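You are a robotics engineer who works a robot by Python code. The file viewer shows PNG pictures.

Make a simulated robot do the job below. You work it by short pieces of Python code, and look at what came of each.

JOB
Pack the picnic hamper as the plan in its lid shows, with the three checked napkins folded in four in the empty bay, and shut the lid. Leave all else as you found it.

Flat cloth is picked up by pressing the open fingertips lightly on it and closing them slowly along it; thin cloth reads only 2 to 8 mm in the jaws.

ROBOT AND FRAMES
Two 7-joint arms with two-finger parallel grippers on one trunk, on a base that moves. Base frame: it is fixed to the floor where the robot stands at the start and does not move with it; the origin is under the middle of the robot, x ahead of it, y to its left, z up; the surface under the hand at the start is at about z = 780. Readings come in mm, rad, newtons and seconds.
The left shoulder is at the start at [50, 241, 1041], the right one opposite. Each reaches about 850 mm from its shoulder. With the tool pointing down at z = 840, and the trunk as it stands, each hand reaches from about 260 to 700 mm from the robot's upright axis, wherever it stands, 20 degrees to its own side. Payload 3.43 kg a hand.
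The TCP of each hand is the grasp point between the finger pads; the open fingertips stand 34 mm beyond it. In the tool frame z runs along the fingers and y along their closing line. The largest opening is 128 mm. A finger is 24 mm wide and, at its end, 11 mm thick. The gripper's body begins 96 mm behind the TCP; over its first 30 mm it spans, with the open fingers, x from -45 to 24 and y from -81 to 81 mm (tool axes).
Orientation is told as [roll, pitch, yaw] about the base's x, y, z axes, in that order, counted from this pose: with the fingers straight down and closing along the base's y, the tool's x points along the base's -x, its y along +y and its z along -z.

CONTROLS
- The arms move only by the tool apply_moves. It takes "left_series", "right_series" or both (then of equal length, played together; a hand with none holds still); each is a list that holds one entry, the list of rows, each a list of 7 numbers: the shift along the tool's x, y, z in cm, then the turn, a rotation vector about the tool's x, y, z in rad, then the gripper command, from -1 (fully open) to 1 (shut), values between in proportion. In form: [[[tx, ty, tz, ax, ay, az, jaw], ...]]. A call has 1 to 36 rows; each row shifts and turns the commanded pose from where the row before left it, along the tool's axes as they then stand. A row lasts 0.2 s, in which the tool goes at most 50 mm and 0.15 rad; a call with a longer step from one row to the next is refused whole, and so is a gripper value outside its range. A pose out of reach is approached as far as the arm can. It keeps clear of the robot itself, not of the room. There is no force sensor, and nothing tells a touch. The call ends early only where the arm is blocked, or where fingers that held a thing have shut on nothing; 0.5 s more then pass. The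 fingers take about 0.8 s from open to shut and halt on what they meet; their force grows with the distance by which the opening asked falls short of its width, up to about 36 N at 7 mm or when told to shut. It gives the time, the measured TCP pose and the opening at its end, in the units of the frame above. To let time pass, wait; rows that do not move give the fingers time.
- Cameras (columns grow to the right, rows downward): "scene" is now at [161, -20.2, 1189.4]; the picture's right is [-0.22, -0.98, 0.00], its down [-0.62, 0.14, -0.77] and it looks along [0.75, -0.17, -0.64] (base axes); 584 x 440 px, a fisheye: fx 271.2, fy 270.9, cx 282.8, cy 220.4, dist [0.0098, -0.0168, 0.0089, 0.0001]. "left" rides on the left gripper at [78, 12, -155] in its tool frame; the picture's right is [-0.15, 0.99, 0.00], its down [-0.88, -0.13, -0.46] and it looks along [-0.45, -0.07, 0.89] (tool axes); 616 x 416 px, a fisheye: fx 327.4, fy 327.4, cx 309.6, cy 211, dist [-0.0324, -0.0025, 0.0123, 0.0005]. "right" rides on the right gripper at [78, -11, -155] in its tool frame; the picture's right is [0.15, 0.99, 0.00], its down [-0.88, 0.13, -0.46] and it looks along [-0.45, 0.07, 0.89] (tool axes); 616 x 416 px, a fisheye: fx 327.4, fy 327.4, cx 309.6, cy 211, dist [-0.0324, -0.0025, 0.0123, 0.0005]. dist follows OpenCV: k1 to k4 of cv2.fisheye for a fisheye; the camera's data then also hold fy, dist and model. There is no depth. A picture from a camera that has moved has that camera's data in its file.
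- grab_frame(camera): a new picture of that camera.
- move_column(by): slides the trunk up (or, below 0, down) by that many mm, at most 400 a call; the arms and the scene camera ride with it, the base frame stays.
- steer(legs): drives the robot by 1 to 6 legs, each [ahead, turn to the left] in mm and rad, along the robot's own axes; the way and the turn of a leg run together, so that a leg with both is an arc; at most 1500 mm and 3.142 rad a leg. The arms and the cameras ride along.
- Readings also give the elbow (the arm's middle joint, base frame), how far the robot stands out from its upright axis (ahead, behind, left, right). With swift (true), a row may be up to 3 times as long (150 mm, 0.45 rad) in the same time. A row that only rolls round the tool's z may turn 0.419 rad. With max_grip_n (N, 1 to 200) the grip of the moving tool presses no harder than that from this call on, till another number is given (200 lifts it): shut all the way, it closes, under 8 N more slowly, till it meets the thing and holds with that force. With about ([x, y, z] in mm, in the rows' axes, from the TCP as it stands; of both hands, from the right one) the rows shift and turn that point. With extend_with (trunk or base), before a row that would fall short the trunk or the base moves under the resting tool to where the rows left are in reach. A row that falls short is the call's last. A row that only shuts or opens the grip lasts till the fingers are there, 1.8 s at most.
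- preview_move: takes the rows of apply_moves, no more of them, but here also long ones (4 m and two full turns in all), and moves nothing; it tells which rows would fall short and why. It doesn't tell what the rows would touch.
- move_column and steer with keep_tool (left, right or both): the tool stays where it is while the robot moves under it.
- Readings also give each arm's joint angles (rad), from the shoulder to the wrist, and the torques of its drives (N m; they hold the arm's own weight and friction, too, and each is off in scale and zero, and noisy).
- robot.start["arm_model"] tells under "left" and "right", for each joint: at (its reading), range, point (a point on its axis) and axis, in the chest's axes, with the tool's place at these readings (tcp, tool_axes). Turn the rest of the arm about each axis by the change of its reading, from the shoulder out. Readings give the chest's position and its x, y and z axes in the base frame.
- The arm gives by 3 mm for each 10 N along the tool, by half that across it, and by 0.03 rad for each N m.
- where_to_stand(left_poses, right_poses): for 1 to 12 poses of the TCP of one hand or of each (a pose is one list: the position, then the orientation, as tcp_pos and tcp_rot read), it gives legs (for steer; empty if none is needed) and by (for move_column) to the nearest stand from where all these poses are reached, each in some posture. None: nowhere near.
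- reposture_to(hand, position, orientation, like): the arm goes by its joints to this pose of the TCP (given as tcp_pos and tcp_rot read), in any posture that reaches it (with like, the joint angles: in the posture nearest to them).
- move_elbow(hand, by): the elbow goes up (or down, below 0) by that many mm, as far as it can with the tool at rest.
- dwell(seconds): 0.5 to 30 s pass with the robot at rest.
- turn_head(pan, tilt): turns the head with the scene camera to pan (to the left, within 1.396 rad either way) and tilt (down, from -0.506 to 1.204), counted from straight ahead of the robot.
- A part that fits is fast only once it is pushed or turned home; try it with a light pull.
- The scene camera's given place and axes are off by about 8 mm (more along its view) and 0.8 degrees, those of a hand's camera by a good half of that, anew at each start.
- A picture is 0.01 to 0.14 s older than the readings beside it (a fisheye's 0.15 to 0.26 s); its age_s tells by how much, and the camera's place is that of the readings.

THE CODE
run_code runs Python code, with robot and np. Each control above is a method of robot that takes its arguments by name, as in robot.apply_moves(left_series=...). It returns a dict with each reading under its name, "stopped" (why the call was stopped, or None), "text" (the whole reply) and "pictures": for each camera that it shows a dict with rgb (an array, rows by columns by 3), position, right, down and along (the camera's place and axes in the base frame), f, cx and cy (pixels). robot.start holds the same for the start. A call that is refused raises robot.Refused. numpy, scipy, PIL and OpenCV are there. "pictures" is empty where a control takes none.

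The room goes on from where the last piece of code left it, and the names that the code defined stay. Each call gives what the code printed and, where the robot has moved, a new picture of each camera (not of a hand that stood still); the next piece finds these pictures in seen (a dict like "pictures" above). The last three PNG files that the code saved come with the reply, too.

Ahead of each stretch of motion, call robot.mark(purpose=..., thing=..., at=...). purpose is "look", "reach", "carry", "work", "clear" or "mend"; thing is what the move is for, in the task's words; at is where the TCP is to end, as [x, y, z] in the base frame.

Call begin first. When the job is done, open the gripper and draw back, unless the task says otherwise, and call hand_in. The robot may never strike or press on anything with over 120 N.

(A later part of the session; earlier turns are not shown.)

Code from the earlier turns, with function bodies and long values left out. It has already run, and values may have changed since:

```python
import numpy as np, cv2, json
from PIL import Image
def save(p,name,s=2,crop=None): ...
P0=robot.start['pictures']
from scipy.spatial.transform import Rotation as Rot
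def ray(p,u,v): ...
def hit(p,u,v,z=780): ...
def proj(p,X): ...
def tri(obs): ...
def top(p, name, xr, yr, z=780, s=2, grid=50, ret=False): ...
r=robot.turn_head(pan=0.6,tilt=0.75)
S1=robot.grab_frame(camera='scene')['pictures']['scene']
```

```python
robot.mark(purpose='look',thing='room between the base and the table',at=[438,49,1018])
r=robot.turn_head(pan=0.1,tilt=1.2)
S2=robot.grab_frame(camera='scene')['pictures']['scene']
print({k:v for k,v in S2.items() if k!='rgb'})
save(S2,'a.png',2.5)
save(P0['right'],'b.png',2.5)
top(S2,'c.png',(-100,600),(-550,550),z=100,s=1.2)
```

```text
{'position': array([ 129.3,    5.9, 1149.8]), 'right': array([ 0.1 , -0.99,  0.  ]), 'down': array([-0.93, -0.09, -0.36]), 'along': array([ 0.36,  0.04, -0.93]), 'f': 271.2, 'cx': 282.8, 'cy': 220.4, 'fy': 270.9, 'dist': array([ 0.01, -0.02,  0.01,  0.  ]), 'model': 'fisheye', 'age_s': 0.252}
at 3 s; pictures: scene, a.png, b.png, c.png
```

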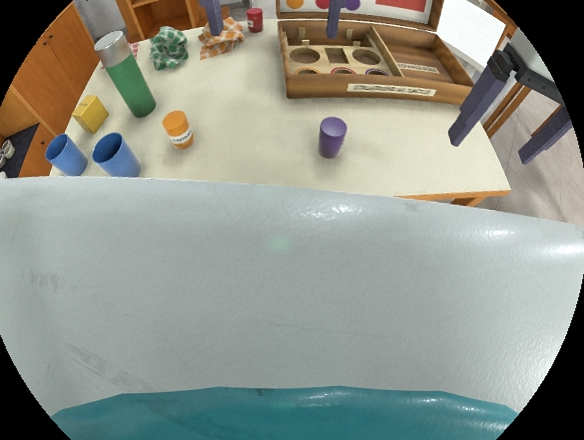

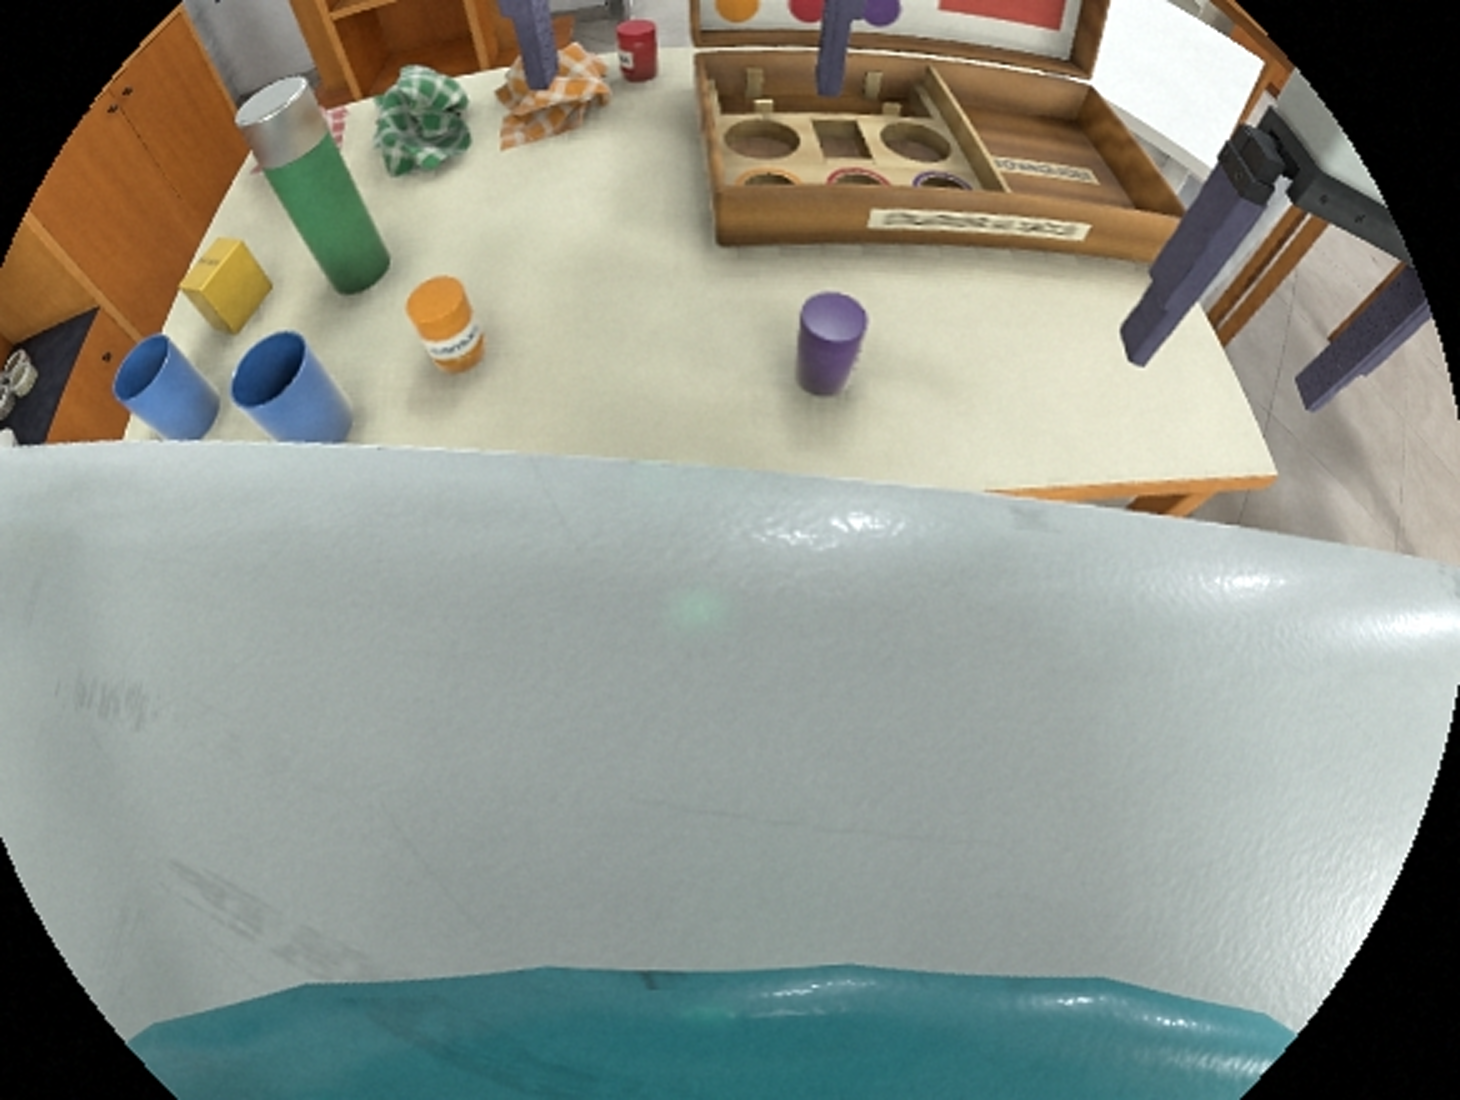

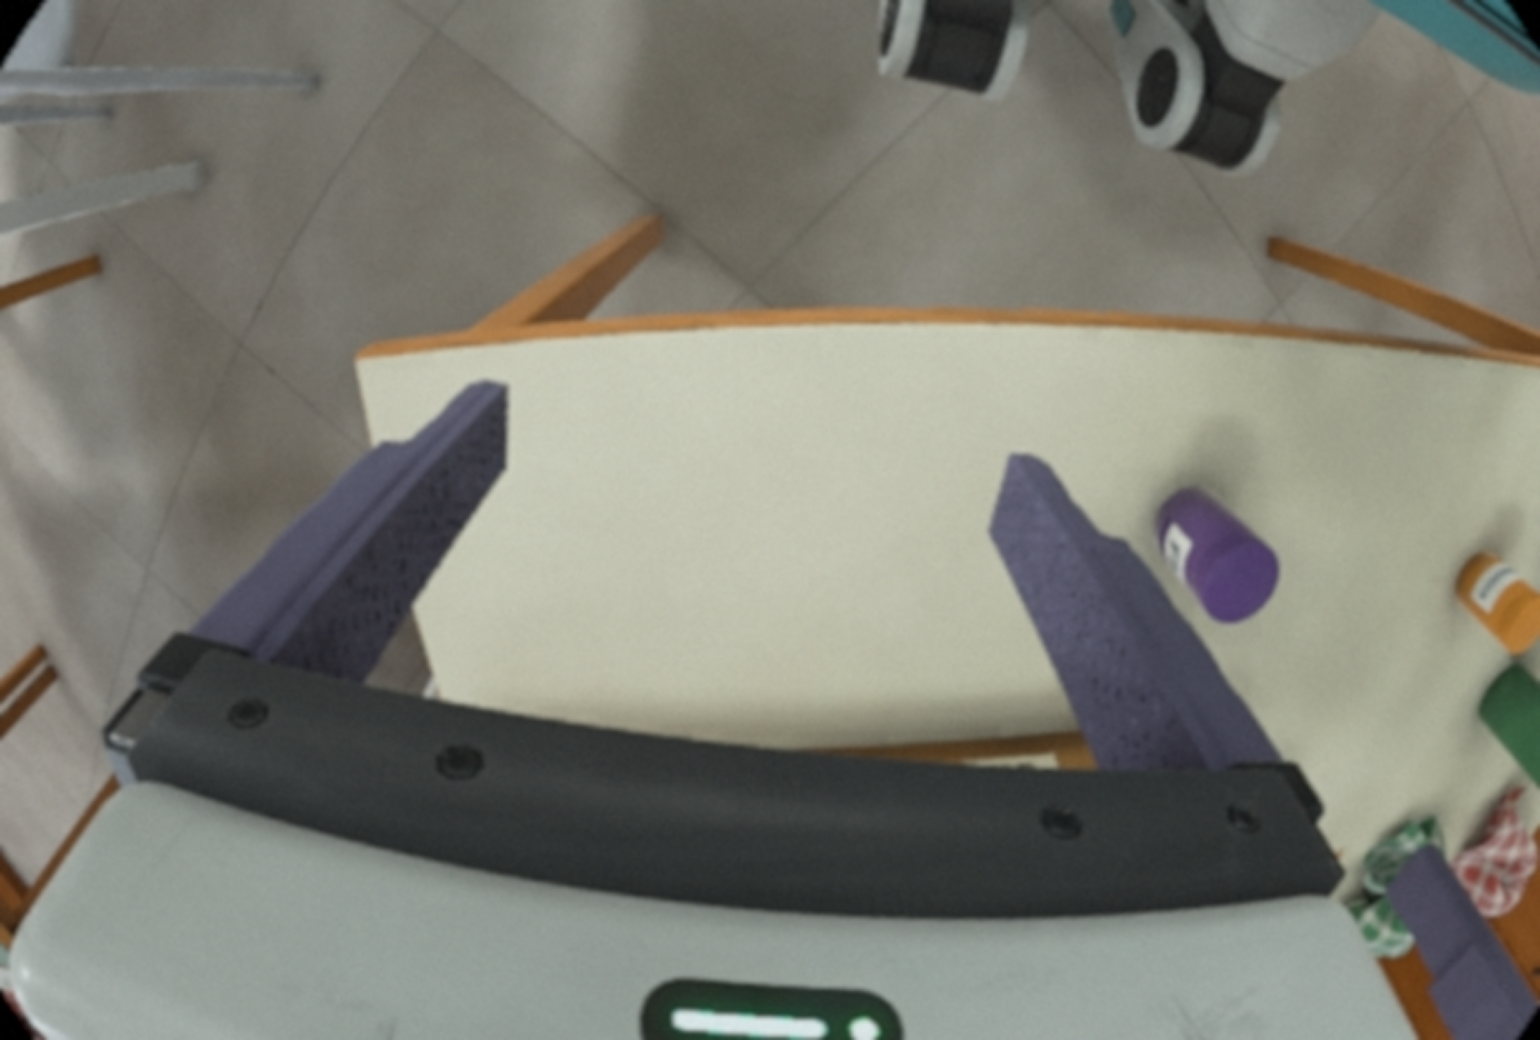

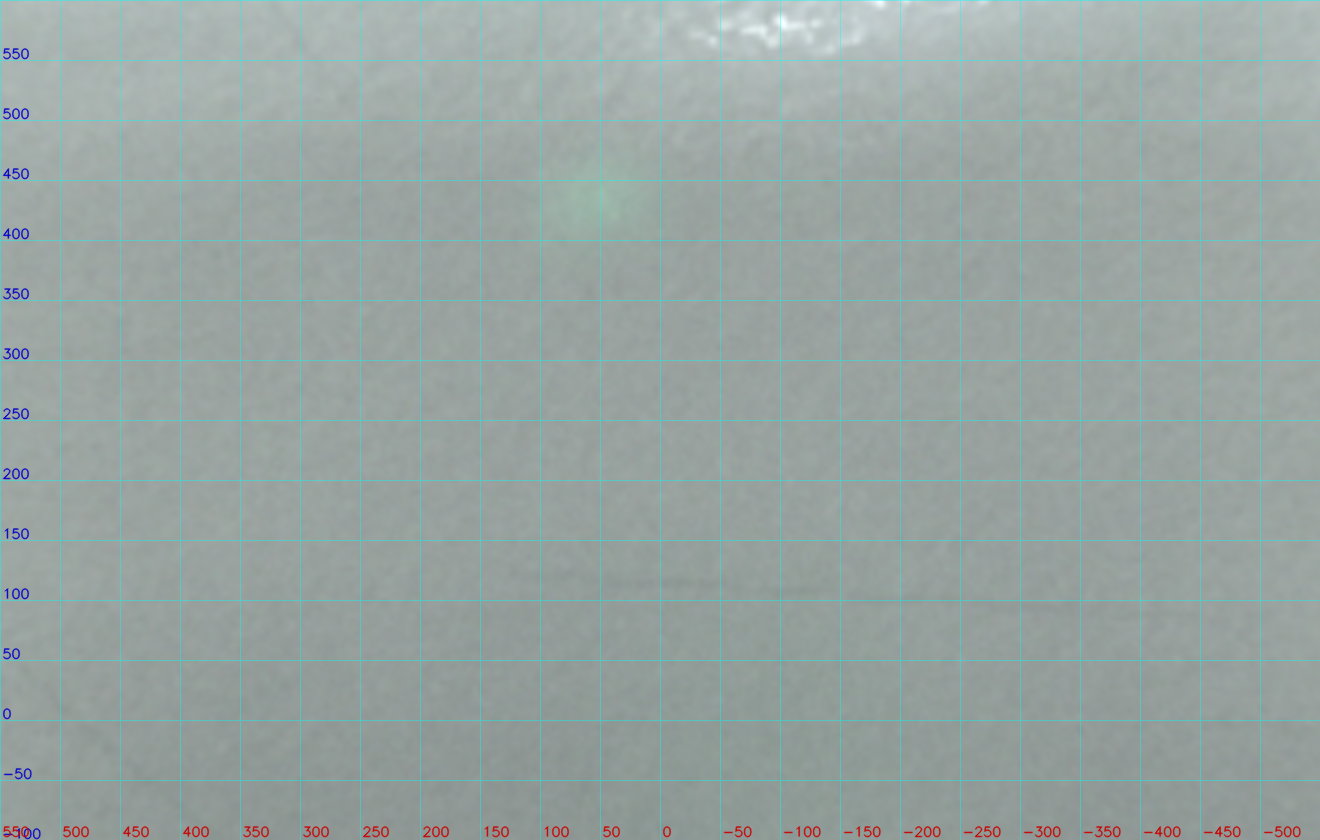

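```python
L0,R0,S0=P0['left'],P0['right'],P0['scene']
print('knee',tri([(R0,950/2.5,90/2.5),(L0,655/3,32/3),(S0,985/3,1298/3)]))
for z in (300,400,500,600,700,800,900,1000):
    print(z,hit(R0,950/2.5,90/2.5,z),hit(R0,1220/2.5,168/2.5,z),hit(R0,1285/2.5,80/2.5,z),hit(R0,1530/2.5,90/2.5,z))
# tops
print('purple top',tri([(L0,664/3,351/3),(S0,794/3,871/3),(S1,1295/3,928/3),(R0,1238/2.5,578/2.5)]))
print('orange top',tri([(L0,1371/3,268/3),(S0,345/3,925/3),(S1,874/3,727/3)]))
print('cup1 top',tri([(L0,1601/3,104/3),(S0,169/3,1017/3),(S1,664/3,706/3)]))
print('thermos top',tri([(L0,1812/3,602/3),(S0,124/3,680/3),(S1,786/3,411/3)]))
print('hamper FL bottom',tri([(L0,932/3,557/3),(S0,652/3,799/3),(S1,1195/3,780/3)]))
print('table near right',tri([(L0,84/3,469/3),(S0,1356/3,817/3),(R0,356/2.5,357/2.5)]))
print('leg foot',tri([(S0,1075/3,1150/3),(R0,660/2.5,220/2.5)]))
top(L0,'a.png',(100,1000),(-450,750),s=1.4)
top(R0,'b.png',(100,1000),(-450,750),s=1.4)
```

```text
knee (array([ 203.05, -139.65,  406.59]), [2.8, 9.5, 11.9])
300 [ 191.14 -115.92  300.  ] [188.89 192.1  300.  ] [ 60.43 255.94 300.  ] [-109.21  683.03  300.  ]
400 [ 201.73 -135.57  400.  ] [199.76 134.14 400.  ] [ 87.28 190.04 400.  ] [-61.26 564.01 400.  ]
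500 [ 212.32 -155.22  500.  ] [210.64  76.18 500.  ] [114.13 124.14 500.  ] [-13.31 444.99 500.  ]
600 [ 222.92 -174.87  600.  ] [221.51  18.22 600.  ] [140.98  58.24 600.  ] [ 34.64 325.97 600.  ]
700 [ 233.51 -194.52  700.  ] [232.38 -39.74 700.  ] [167.83  -7.66 700.  ] [ 82.59 206.95 700.  ]
800 [ 244.1  -214.17  800.  ] [243.25 -97.7  800.  ] [194.68 -73.56 800.  ] [130.53  87.93 800.  ]
900 [ 254.69 -233.82  900.  ] [ 254.12 -155.66  900.  ] [ 221.53 -139.46  900.  ] [178.48 -31.1  900.  ]
1000 [ 265.28 -253.46 1000.  ] [ 264.99 -213.62 1000.  ] [ 248.38 -205.36 1000.  ] [ 226.43 -150.12 1000.  ]
purple top (array([410.86, -44.69, 834.32]), [4.8, 3.0, 5.3, 4.2])
orange top (array([407.11, 210.49, 843.77]), [1.8, 4.7, 3.3])
cup1 top (array([340.98, 308.42, 860.25]), [1.8, 4.0, 2.3])
thermos top (array([495.02, 333.94, 968.89]), [2.2, 5.1, 2.9])
hamper FL bottom (array([519.14,  36.25, 793.24]), [2.4, 5.1, 4.3])
table near right (array([ 387.95, -450.97,  770.87]), [5.6, 6.0, 2.8])
leg foot (array([ 400.18, -410.16,    0.39]), [0.2, 0.2])
at 3 s; pictures: a.png, b.png
```

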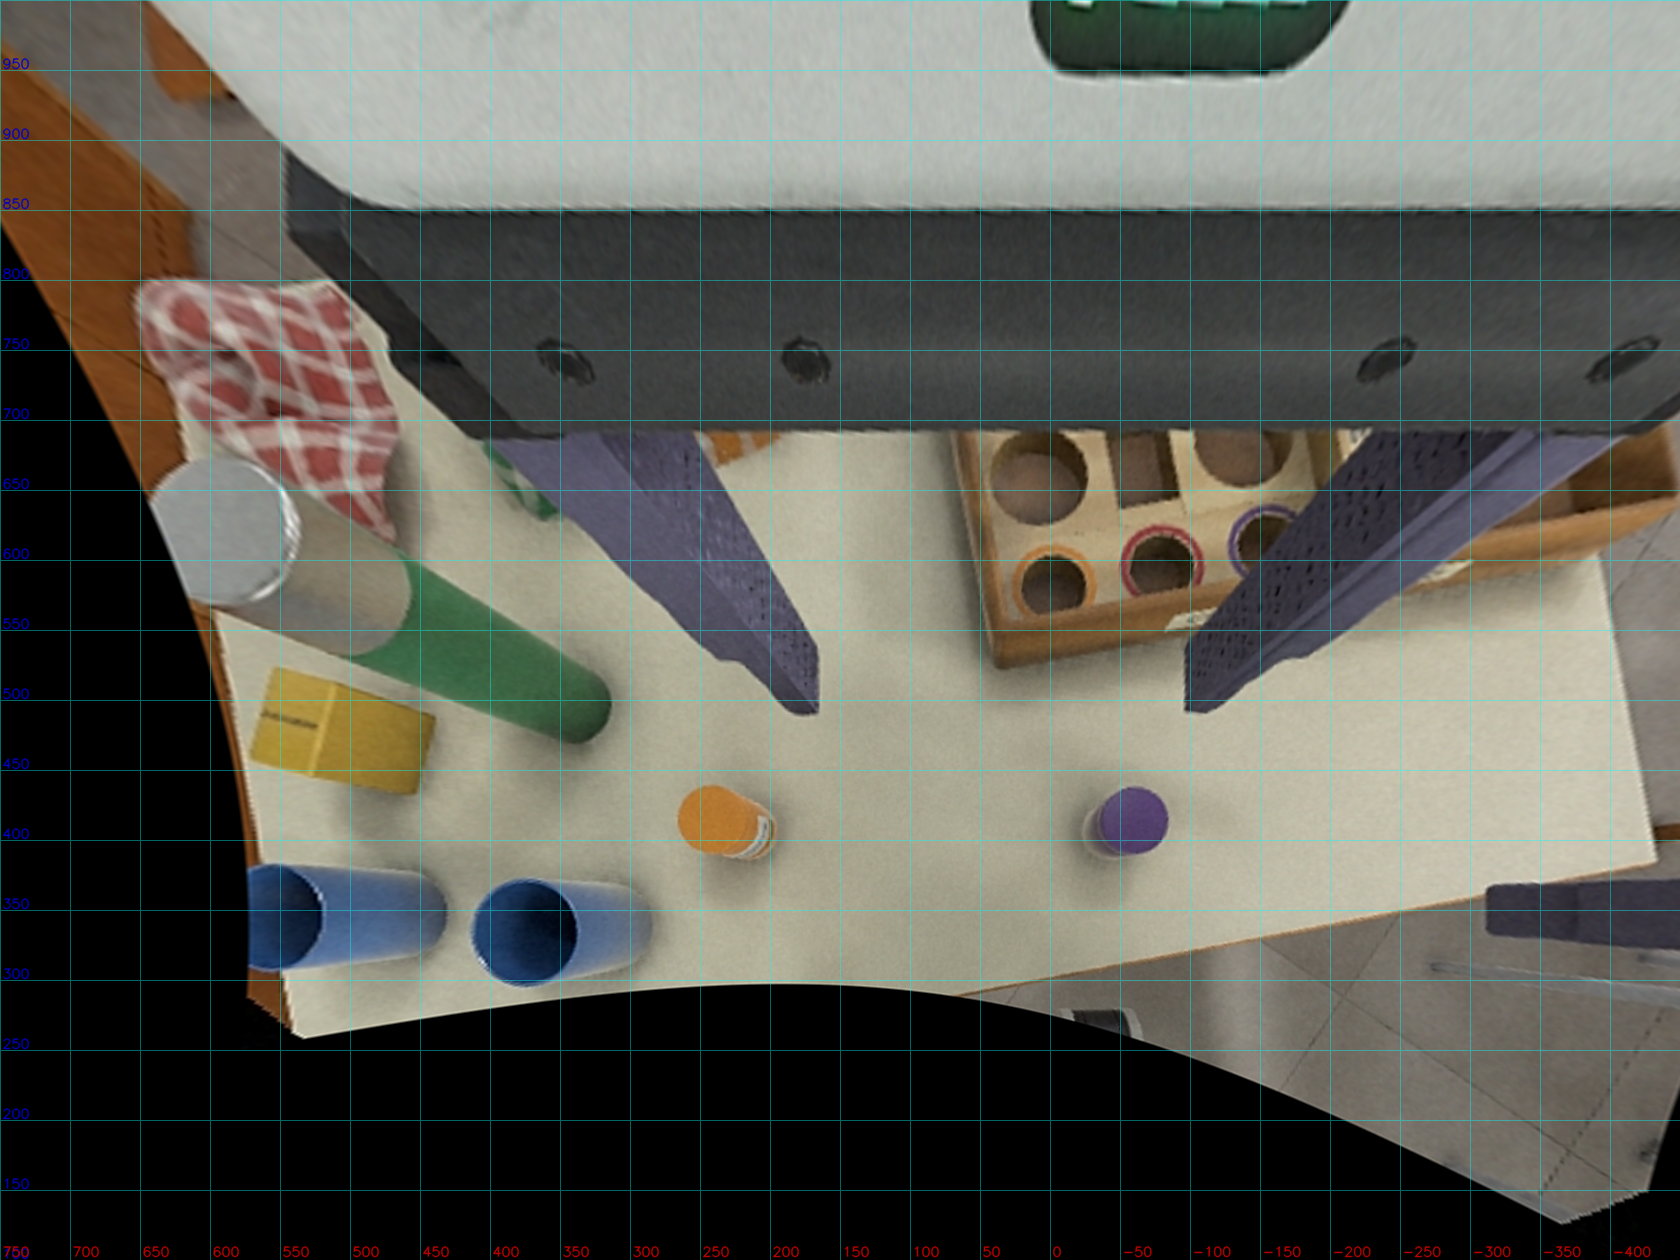

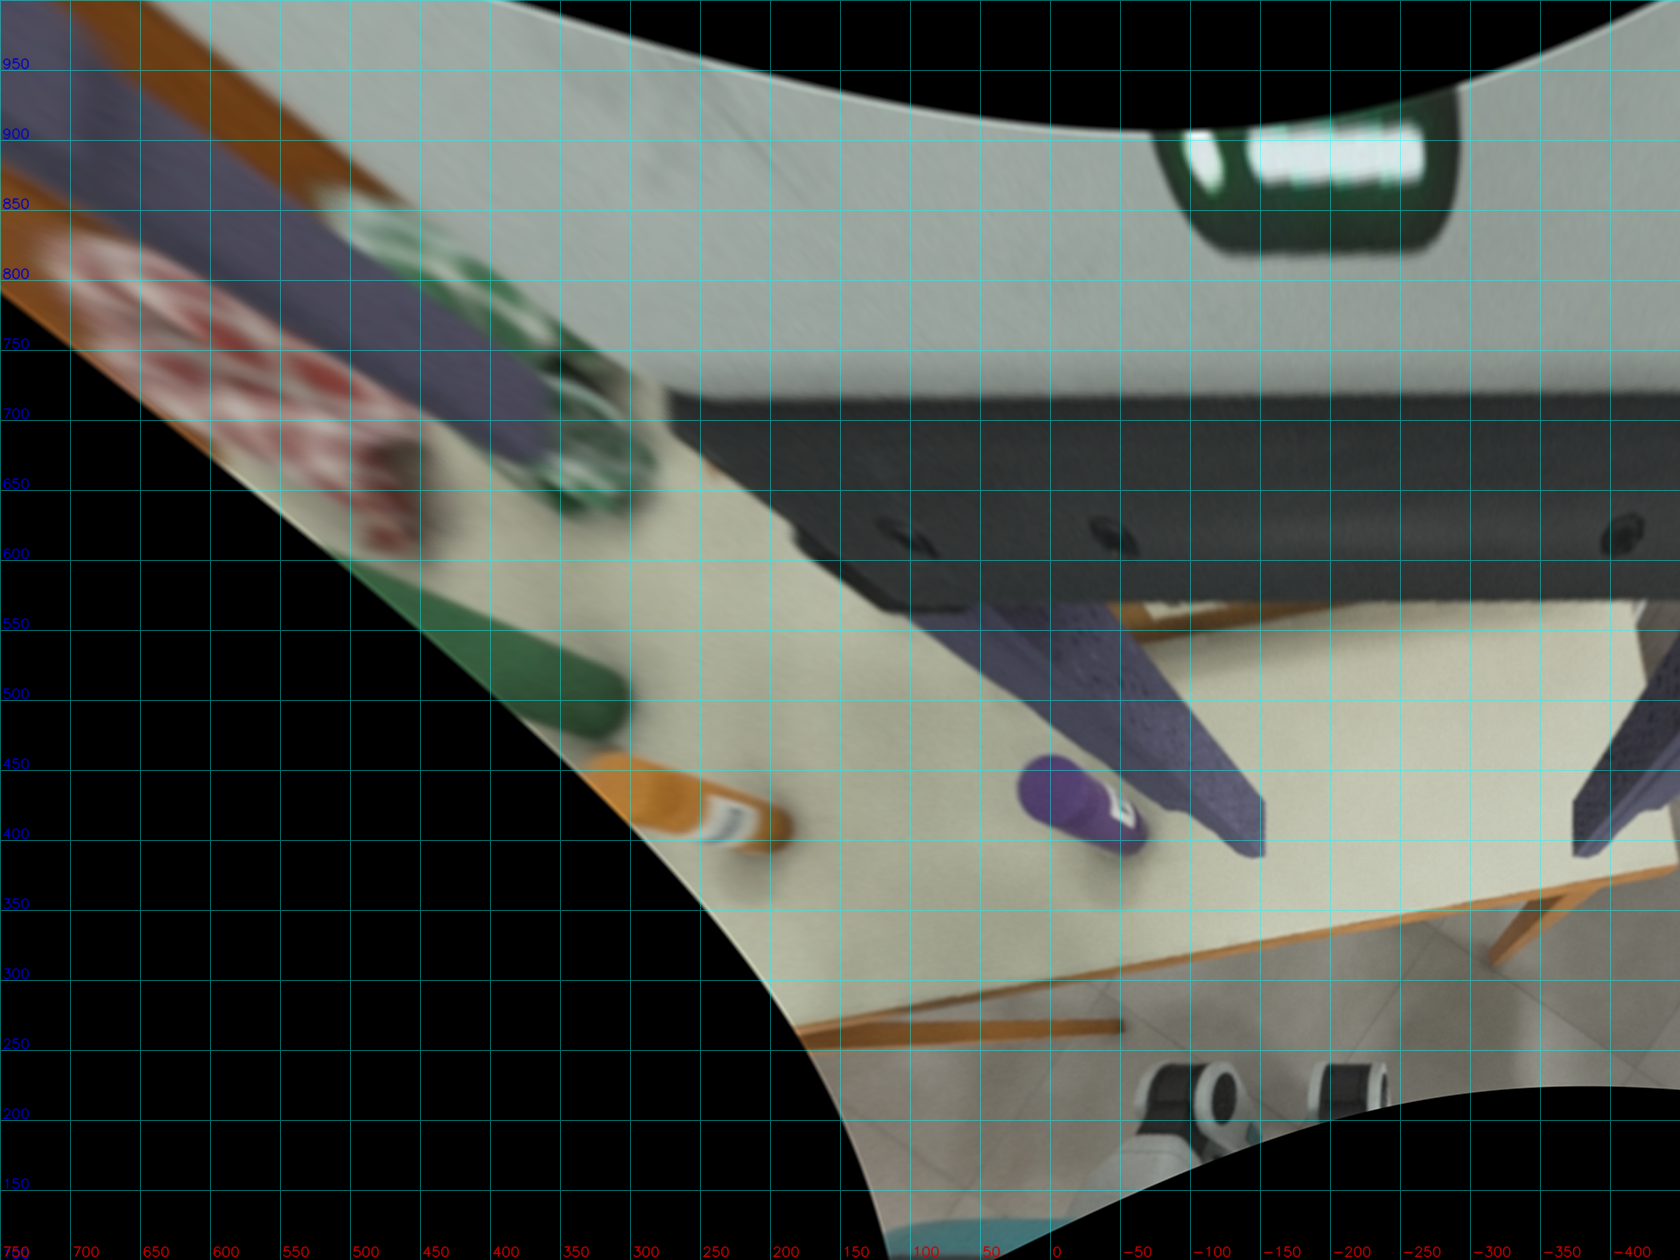

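```python
from scipy.optimize import least_squares
AM=robot.start['arm_model']
R_0=np.diag([-1.,1,-1])
def rpy2R(rpy): return Rot.from_euler('xyz',rpy).as_matrix()@R_0
def R2rpy(R): return Rot.from_matrix(R@R_0.T).as_euler('xyz')
def Rz(a): return Rot.from_euler('z',a).as_matrix()
def Ry(a): return Rot.from_euler('y',a).as_matrix()
def Rx(a): return Rot.from_euler('x',a).as_matrix()
def rod(ax,a):
    K=np.array([[0,-ax[2],ax[1]],[ax[2],0,-ax[0]],[-ax[1],ax[0],0]])
    return np.eye(3)+np.sin(a)*K+(1-np.cos(a))*K@K
for h in AM:
    AM[h]['A']=[np.array(a)/np.linalg.norm(a) for a in AM[h]['axis']]; AM[h]['P']=np.array(AM[h]['point'])
def fk(h,q,pts=False):
    m=AM[h]; R=np.eye(3); t=np.zeros(3); P=[];A=[]
    for i in range(7):
        p=m['P'][i]; P.append(R@p+t); A.append(R@m['A'][i])
        Ri=rod(m['A'][i],q[i]-m['at'][i]); t=t+R@(p-Ri@p); R=R@Ri
    pos=R@np.array(m['tcp'])+t; Rt=R@np.array(m['tool_axes']).T
    return (pos,Rt,np.array(P),np.array(A)) if pts else (pos,Rt)
def ik(h,pos,R,stand,q0=None,it=60):
    # stand = x,y,heading,chest z
    C=Rz(stand[2]); p=C.T@(np.array(pos,float)-[stand[0],stand[1],stand[3]]); Rc=C.T@R
    rg=np.array(AM[h]['range']); q=np.array(AM[h]['at'] if q0 is None else q0,float)
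    for _ in range(it):
        a,b,P,A=fk(h,q,True)
        e=np.r_[(p-a)/250,Rot.from_matrix(Rc@b.T).as_rotvec()]
        if np.linalg.norm(e)<1e-3: break
        J=np.vstack([np.cross(A,a-P).T/250,A.T])
        free=np.ones(7,bool)
        for k in range(3):
            Jf=J*free; dq=Jf.T@np.linalg.solve(Jf@Jf.T+0.003*np.eye(6),e)
            bad=((q<=rg[:,0]+0.031)&(dq<0))|((q>=rg[:,1]-0.031)&(dq>0))
            if not bad.any(): break
            free&=~bad
        n=np.abs(dq).max(); dq*=min(1,0.3/max(n,1e-9))
        q=np.clip(q+dq,rg[:,0]+0.03,rg[:,1]-0.03)
    return q,np.linalg.norm(e[:3])*250,np.linalg.norm(e[3:])
TH=np.radians(10.8)
def T2B(p):
    p=np.asarray(p,float); return p@Rz(TH).T
def B2T(p):
    p=np.asarray(p,float); return p@Rz(TH)
def ori(yaw=0,tilt=0,side=0):
    # table frame; yaw about z, tilt>0: fingers point ahead (along the yawed x), side>0: fingers point left
    return Rz(TH+yaw)@Ry(-tilt)@Rx(side)@R_0
print(ori(0,0.5)[:,2],ori(0,0,0.5)[:,2])
items={'purple':(411,-45,825),'orange':(407,210,830),'red':(812,146,830),'cup1':(341,308,850),'cup2':(348,457,850),'yellow':(468,470,830),'thermos':(497,336,880)}
for k,v in items.items(): print(k,B2T(v))
holes={'o':(565,-110,860),'r':(565,-185,860),'p':(565,-260,860),'c1':(640,-115,880),'c2':(640,-255,880),'y':(640,-185,860),'t':(730,-185,840)}
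def mintilt(h,pT,st):
    stand=(*T2B([st[0],st[1],0])[:2],TH+st[2],st[3])
    sh=np.array(st[:2])+Rz(st[2])[:2,:2]@[50,241 if h=='left' else -241]
    d=np.array(pT[:2])-sh; yaw=np.arctan2(d[1],d[0])
    for t in range(0,60,5):
        w=np.array(pT,float)-236*(Rz(-TH)@ori(yaw,np.radians(t))[:,2])
        if np.linalg.norm(w-[*sh,st[3]])<595: return t
    return None
for st in [(120,0,-0.19,1060),(120,-30,-0.4,1060),(120,0,0,1060),(120,80,0,1060),(120,120,0,1060)]:
    print(st)
    for h in('left','right'):
        print('  ',h,{k:mintilt(h,B2T(v),st) for k,v in items.items()},{k:mintilt(h,v,st) for k,v in holes.items()},[mintilt(h,v,st) for v in [(770,86,830),(770,229,830),(780,384,830),(640,-400,830)]])
```

```text
[ 0.47  0.09 -0.88] [-0.09  0.47 -0.88]
purple [ 395.29 -121.22  825.  ]
orange [439.14 130.02 830.  ]
red [824.97  -8.74 830.  ]
cup1 [392.67 238.65 850.  ]
cup2 [427.47 383.7  850.  ]
yellow [547.78 373.98 830.  ]
thermos [551.16 236.92 880.  ]
(120, 0, -0.19, 1060)
   left {'purple': 0, 'orange': 0, 'red': 15, 'cup1': 0, 'cup2': 0, 'yellow': 0, 'thermos': 0} {'o': 0, 'r': 0, 'p': 5, 'c1': 0, 'c2': 15, 'y': 0, 't': 20} [0, 0, 0, 45]
   right {'purple': 0, 'orange': 0, 'red': 40, 'cup1': 0, 'cup2': 30, 'yellow': 45, 'thermos': 15} {'o': 0, 'r': 0, 'p': 0, 'c1': 0, 'c2': 0, 'y': 0, 't': 5} [35, None, None, 0]
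(120, -30, -0.4, 1060)
   left {'purple': 0, 'orange': 0, 'red': 0, 'cup1': 0, 'cup2': 0, 'yellow': 0, 'thermos': 0} {'o': 0, 'r': 0, 'p': 0, 'c1': 0, 'c2': 0, 'y': 0, 't': 0} [0, 0, 0, 25]
   right {'purple': 0, 'orange': 0, 'red': None, 'cup1': 5, 'cup2': 40, 'yellow': None, 'thermos': 30} {'o': 0, 'r': 0, 'p': 0, 'c1': 0, 'c2': 0, 'y': 0, 't': 20} [None, None, None, 0]
(120, 0, 0, 1060)
   left {'purple': 0, 'orange': 0, 'red': 30, 'cup1': 0, 'cup2': 0, 'yellow': 0, 'thermos': 0} {'o': 0, 'r': 0, 'p': 15, 'c1': 0, 'c2': 25, 'y': 10, 't': 30} [10, 5, 10, None]
   right {'purple': 0, 'orange': 0, 'red': 30, 'cup1': 0, 'cup2': 25, 'yellow': 35, 'thermos': 5} {'o': 0, 'r': 0, 'p': 0, 'c1': 0, 'c2': 0, 'y': 0, 't': 0} [25, 50, None, 0]
(120, 80, 0, 1060)
   left {'purple': 0, 'orange': 0, 'red': 40, 'cup1': 0, 'cup2': 0, 'yellow': 0, 'thermos': 0} {'o': 0, 'r': 15, 'p': 30, 'c1': 15, 'c2': 40, 'y': 25, 't': 45} [15, 5, 5, None]
   right {'purple': 0, 'orange': 0, 'red': 20, 'cup1': 0, 'cup2': 5, 'yellow': 15, 'thermos': 0} {'o': 0, 'r': 0, 'p': 0, 'c1': 0, 'c2': 0, 'y': 0, 't': 0} [15, 35, None, 0]
(120, 120, 0, 1060)
   left {'purple': 0, 'orange': 0, 'red': 45, 'cup1': 0, 'cup2': 0, 'yellow': 0, 'thermos': 0} {'o': 10, 'r': 20, 'p': 40, 'c1': 20, 'c2': 50, 'y': 35, 't': 55} [20, 5, 5, None]
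   right {'purple': 0, 'orange': 0, 'red': 20, 'cup1': 0, 'cup2': 0, 'yellow': 10, 'thermos': 0} {'o': 0, 'r': 0, 'p': 0, 'c1': 0, 'c2': 0, 'y': 0, 't': 0} [10, 30, None, 0]
at 3 s; pictures: none, as the robot has not moved
```

```python
ST={}; LOG=[]
def upd(r):
    for k,v in r.items():
        if k not in('pictures','text'): ST[k]=v
    return r
def show(*h):
    for s in (h or ('left','right')):
        R=Rz(-TH)@rpy2R(ST[s+'_tcp_rot'])
        print(s,'T',B2T(ST[s+'_tcp_pos']),'z',R[:,2],'y',R[:,1],'w',ST[s+'_grip_width'],'q',ST[s+'_joint angles'],'elb',B2T(ST[s+'_elbow']))
    print('stop',ST.get('stopped'),'t',ST['time'],'robot',ST['robot x, y, heading'],'chest',ST['chest position'])
def snap(c):
    r=robot.grab_frame(camera=c); upd(r); p=r['pictures'][c]
    p['cam']=c; p['st']=dict(ST); LOG.append(p); return p
upd(robot.start)
for c,p in (('left',L0),('right',R0),('scene',S0)): p['cam']=c; p['st']=dict(ST); LOG.append(p)
S1['cam']='scene';S2['cam']='scene'
robot.mark(purpose='reach',thing='a stand near the hamper and the picnic things',at=[550,-30,1078])
upd(robot.turn_head(pan=0.3,tilt=0.8))
upd(robot.move_column(by=60))
r=upd(robot.steer(legs=[[110,-0.16]]))
print(r['text'])
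L1=snap('left');R1=snap('right');S3=snap('scene')
save(S3,'a.png',3);save(L1,'b.png',3)
```

```text
time: 6.9
left_tcp_pos: [549.6, -28.6, 1077.0]
left_tcp_rot: [0.0, -0.002, -0.155]
left_grip_width: 127.9
left_joint angles: [2.155, 0.3, -1.689, 1.459, -1.025, 1.693, -1.983]
left_joint torques: [12.61, 1.59, 5.09, -3.47, 0.13, 0.09, -0.04]
left_elbow: [457.0, 254.0, 1266.0]
right_tcp_pos: [417.9, -323.5, 1009.1]
right_tcp_rot: [0.0, 0.0, -0.155]
right_grip_width: 127.9
right_joint angles: [2.234, 1.079, -1.829, 2.107, -1.14, 1.7, -2.126]
right_joint torques: [9.82, -4.82, 5.02, -1.65, 0.03, 0.08, -0.02]
right_elbow: [210.0, -536.0, 1198.0]
trunk travel left (down, up): [-273.0, 128.0]
robot x, y, heading: [106.4, -11.1, -0.157]
stands out: [480.0, 280.0, 380.0, 570.0]
chest position: [109.3, -9.1, 1101.7]
chest axes: [[0.9878, -0.1555, -0.0005], [0.1555, 0.9878, 0.0001], [0.0005, -0.0002, 1.0]]
head pan, tilt: [0.302, 0.799]
at 7 s; pictures: scene, right, left, a.png, b.png
```

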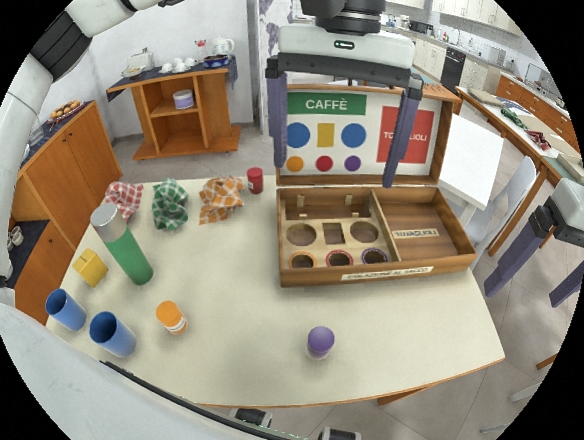

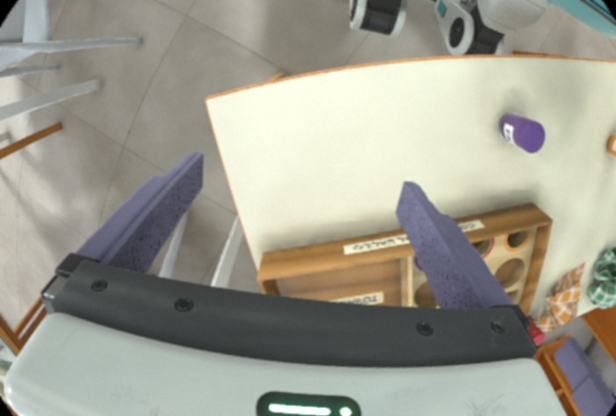

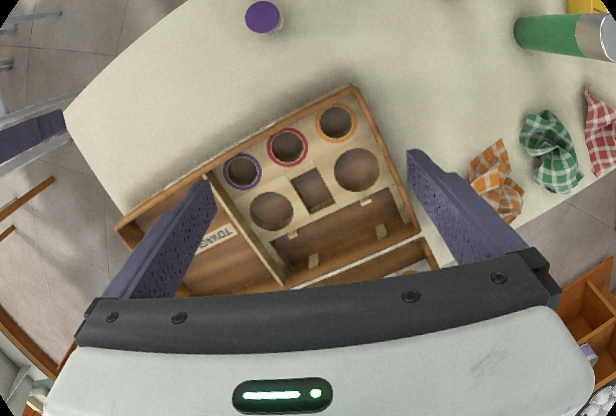

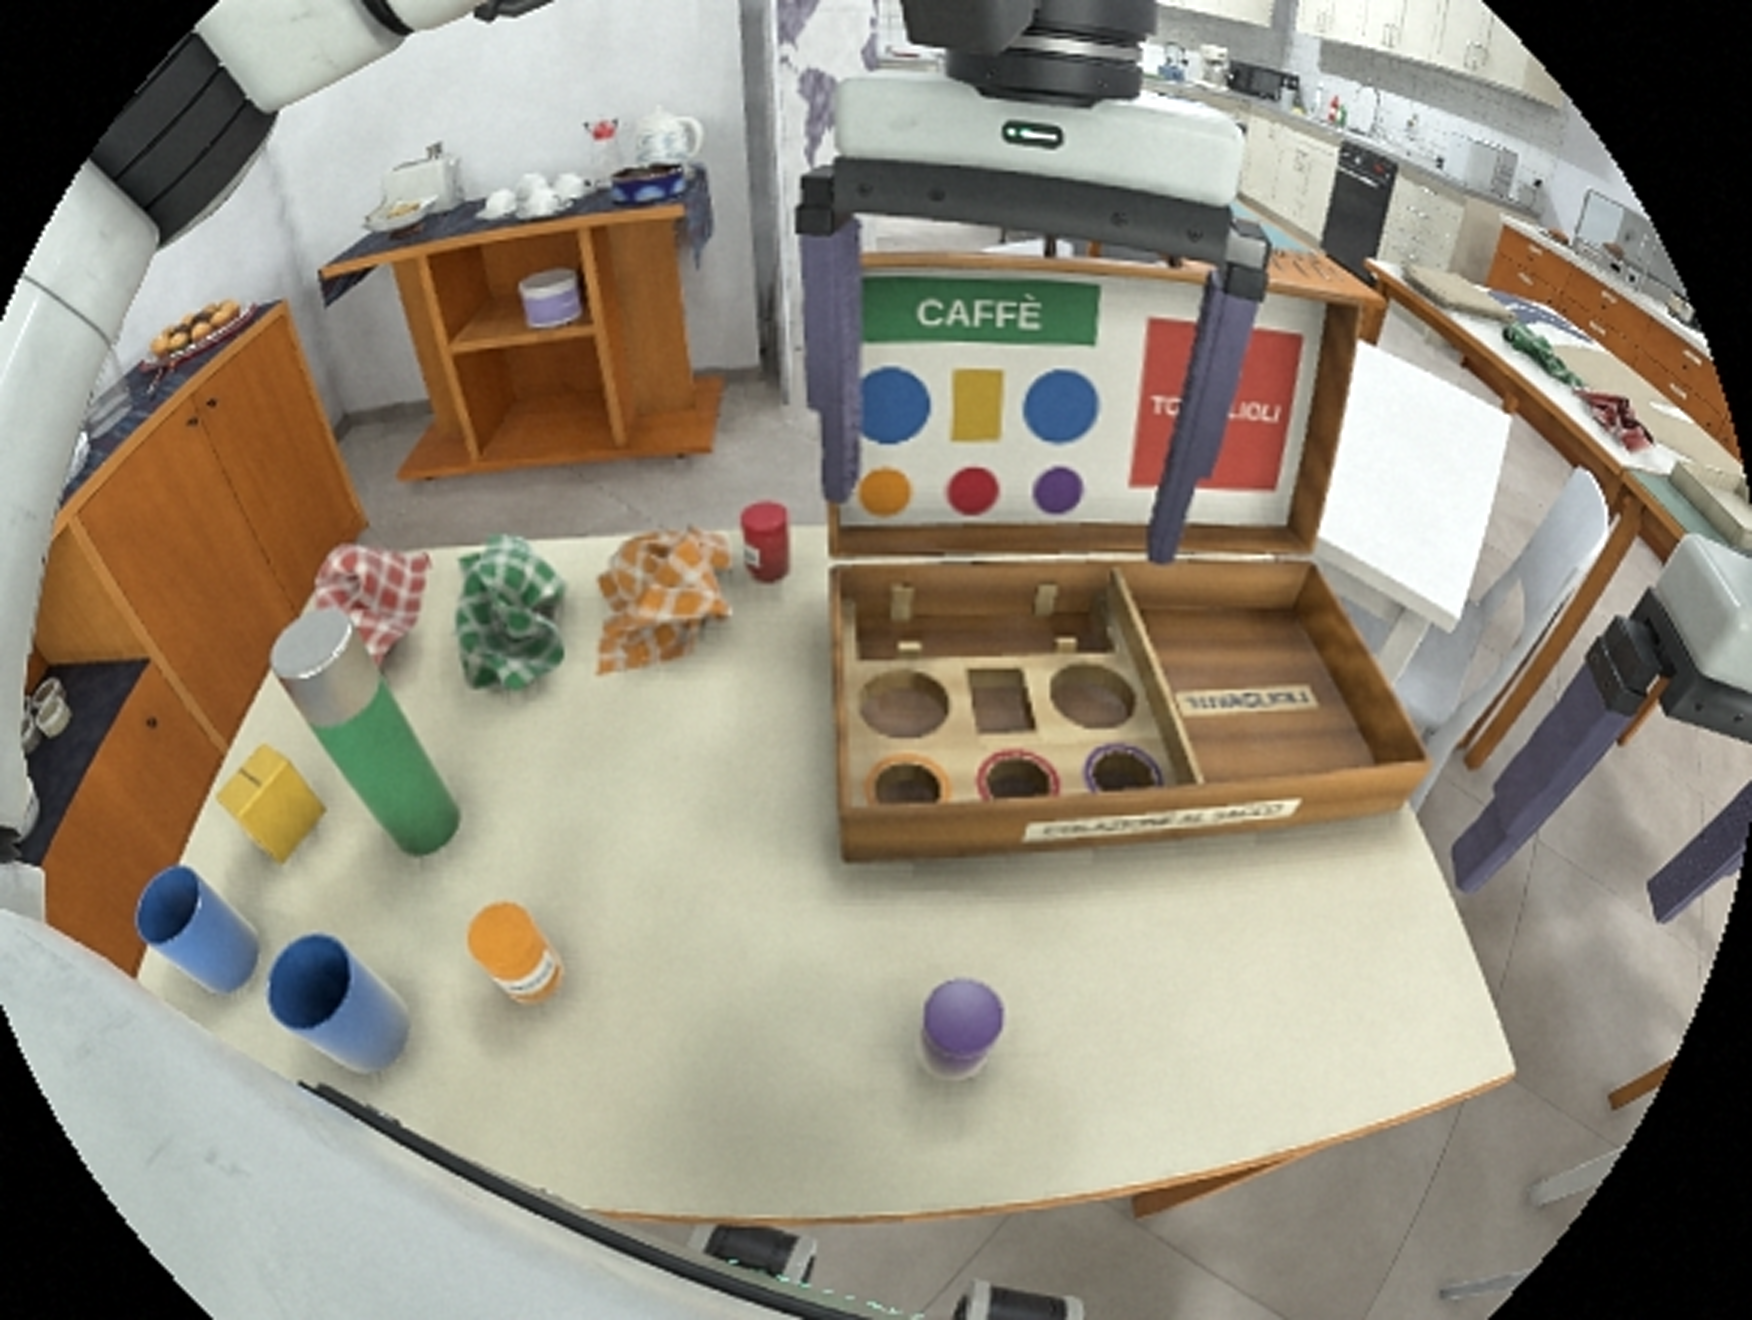

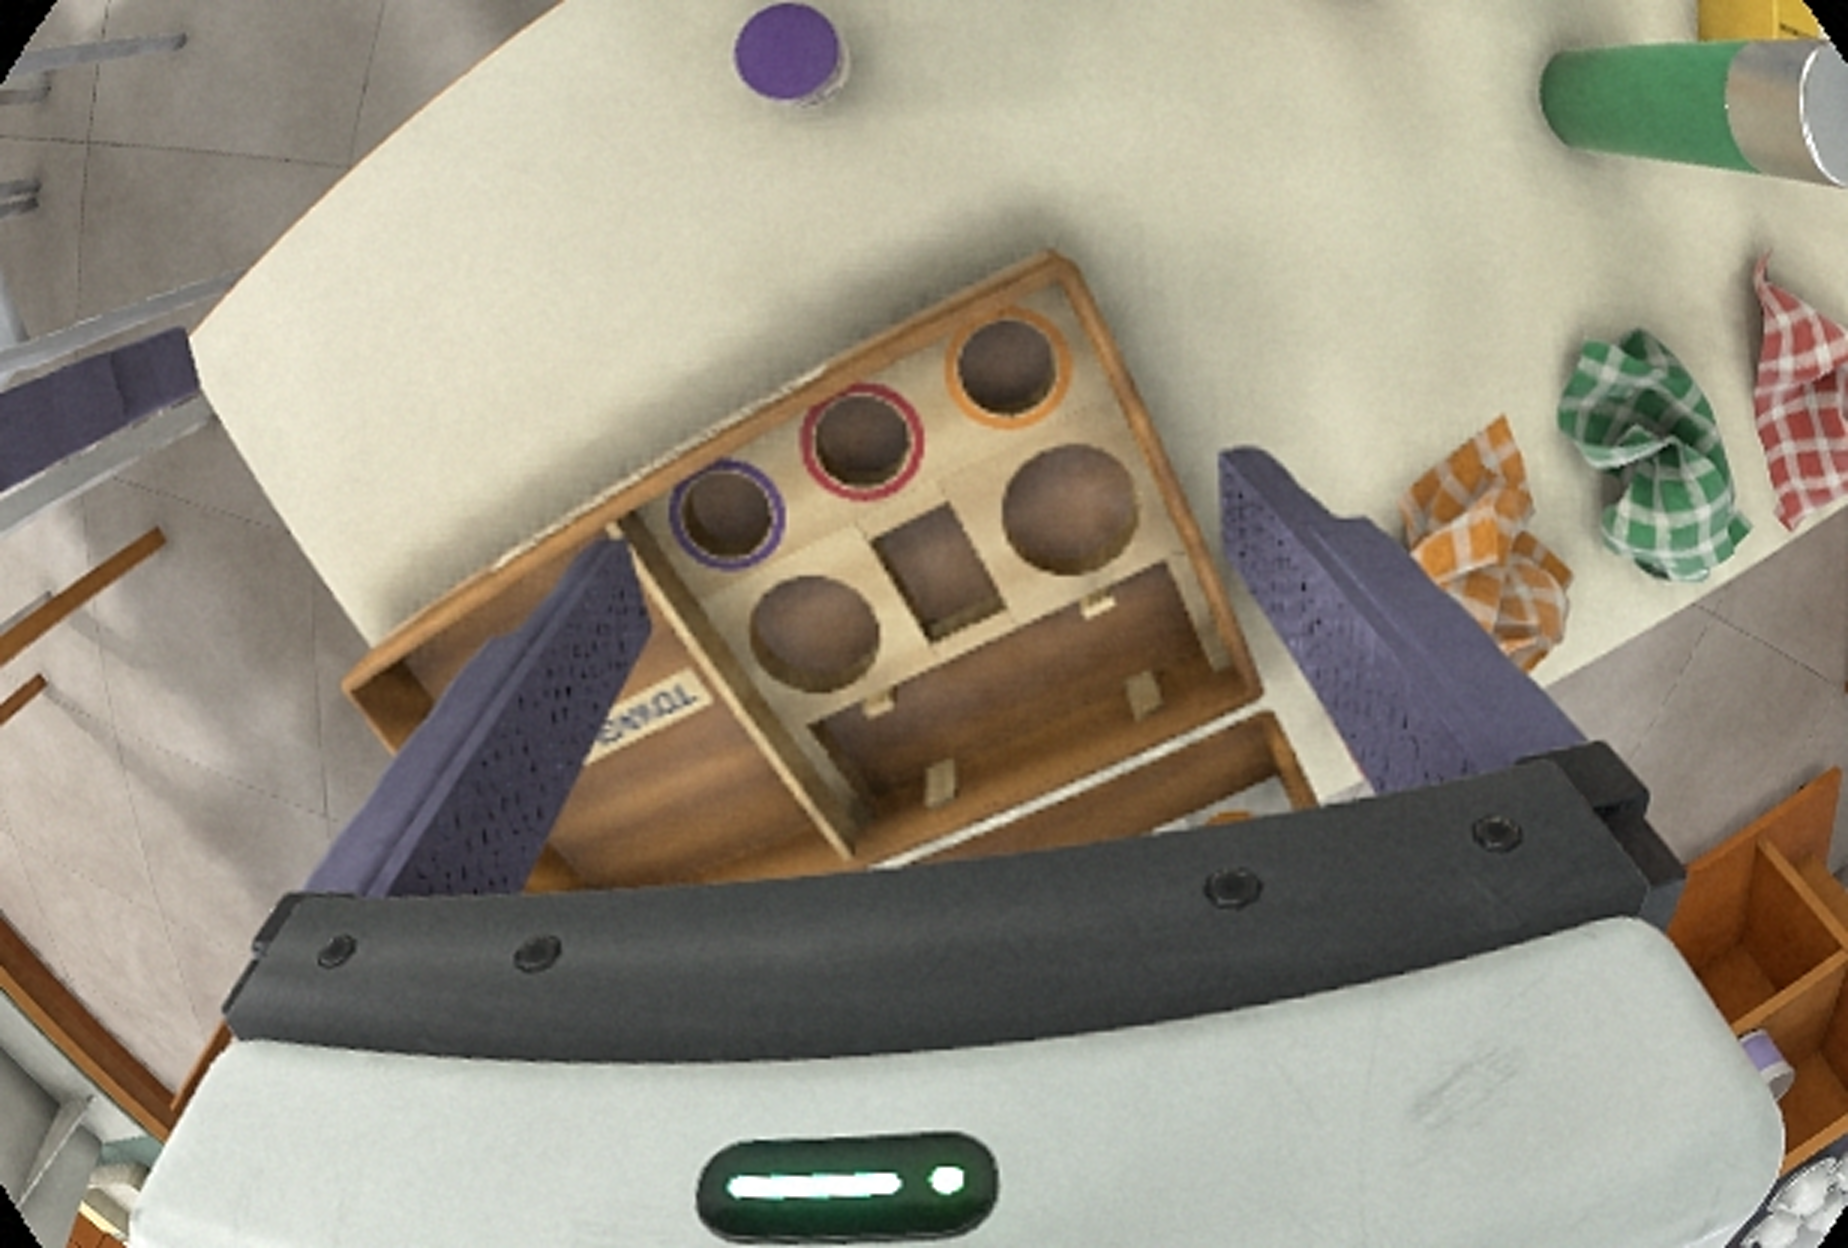

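```python
def top(p,name,xr,yr,z=780,s=2,grid=50,ret=False):
    # TABLE frame; up = +X, left = +Y
    xs=np.arange(xr[1],xr[0],-1/s); ys=np.arange(yr[1],yr[0],-1/s)
    Y,X=np.meshgrid(ys,xs)
    uv=proj(p,T2B(np.stack([X,Y,np.full_like(X,z)],-1))).astype(np.float32)
    im=cv2.remap(p['rgb'],uv[...,0],uv[...,1],cv2.INTER_CUBIC)
    raw=im.copy()
    if grid:
        ov=im.copy()
        gx=range(int(np.ceil(xr[0]/grid))*grid,int(xr[1])+1,grid); gy=range(int(np.ceil(yr[0]/grid))*grid,int(yr[1])+1,grid)
        for x in gx:
            r=int(round((xr[1]-x)*s)); cv2.line(ov,(0,r),(im.shape[1],r),(0,255,255),1)
        for y in gy:
            c=int(round((yr[1]-y)*s)); cv2.line(ov,(c,0),(c,im.shape[0]),(0,255,255),1)
        im=cv2.addWeighted(ov,0.4,im,0.6,0)
        for x in gx:
            r=int(round((xr[1]-x)*s)); cv2.putText(im,str(x),(2,r-2),0,0.45,(0,0,200),1,cv2.LINE_AA)
        for y in gy:
            c=int(round((yr[1]-y)*s)); cv2.putText(im,str(y),(c+2,im.shape[0]-4),0,0.45,(200,0,0),1,cv2.LINE_AA)
    if name: Image.fromarray(im).save(name)
    return (raw,im) if ret else im
def hs(name,*ims):
    H=max(i.shape[0] for i in ims)
    Image.fromarray(np.hstack([np.pad(i,((0,H-i.shape[0]),(0,6),(0,0))) for i in ims])).save(name)
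def crop(p,box,s):
    im=p['rgb'][box[1]:box[3],box[0]:box[2]]
    return cv2.resize(im,None,fx=s,fy=s,interpolation=cv2.INTER_CUBIC)
def T3(obs,s=3):
    X,e=tri([(p,(u+.5)/s-.5,(v+.5)/s-.5) for p,u,v in obs]); return B2T(X),e
print('orange ring',T3([(L0,867,684),(L1,1008,368),(S3,907,785)]))
print('red ring',T3([(L0,716,731),(L1,861,441),(S3,1018,779)]))
print('cup hole l',T3([(L0,915,812),(L1,1070,509),(S3,904,704),(S0,674,657),(S1,1277,669)]))
print('cup hole r',T3([(L1,815,634),(S3,1092,696),(S0,843,611),(S1,1438,717)]))
print('FL top',T3([(L0,945,601),(L1,1072,266),(S3,840,812),(S0,637,738)]))
print('FR top',T3([(L0,229,836),(L1,343,686),(S3,1430,762),(R1,258*3,280*3)]))
print('BL top',T3([(L1,1263,693),(S3,831,568),(S0,583,562),(S1,1235,536)]))
print('purple top',T3([(L0,664,351),(L1,787,51),(S3,963,1012),(S0,794,871)]))
hs('a.png',top(L1,None,(500,820),(-330,-30),z=812,s=3,grid=20),top(S3,None,(500,820),(-330,-30),z=812,s=3,grid=20))
hs('b.png',top(L0,None,(500,820),(-330,-30),z=812,s=3,grid=20),top(R1,None,(500,820),(-330,-30),z=812,s=3,grid=20))
hs('c.png',crop(L1,(380,130,520,200),7),crop(L1,(130,150,250,240),7))
```

```text
orange ring (array([ 555.08, -104.21,  817.39]), [4.7, 0.6, 4.2])
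red ring (array([ 554.22, -175.6 ,  819.37]), [4.4, 0.4, 4.2])
cup hole l (array([ 627.86, -108.7 ,  813.97]), [4.5, 0.4, 3.3, 3.7, 4.4])
cup hole r (array([ 627.27, -244.68,  817.7 ]), [1.9, 2.1, 3.6, 3.7])
FL top (array([522.35, -61.63, 839.46]), [9.2, 1.9, 3.4, 5.2])
FR top (array([ 527.18, -499.14,  827.8 ]), [4.5, 5.3, 7.8, 3.3])
BL top (array([745.96, -62.3 , 843.  ]), [1.1, 1.7, 3.6, 4.5])
purple top (array([ 393.34, -118.79,  842.62]), [4.6, 0.5, 3.6, 2.7])
at 7 s; pictures: a.png, b.png, c.png
```

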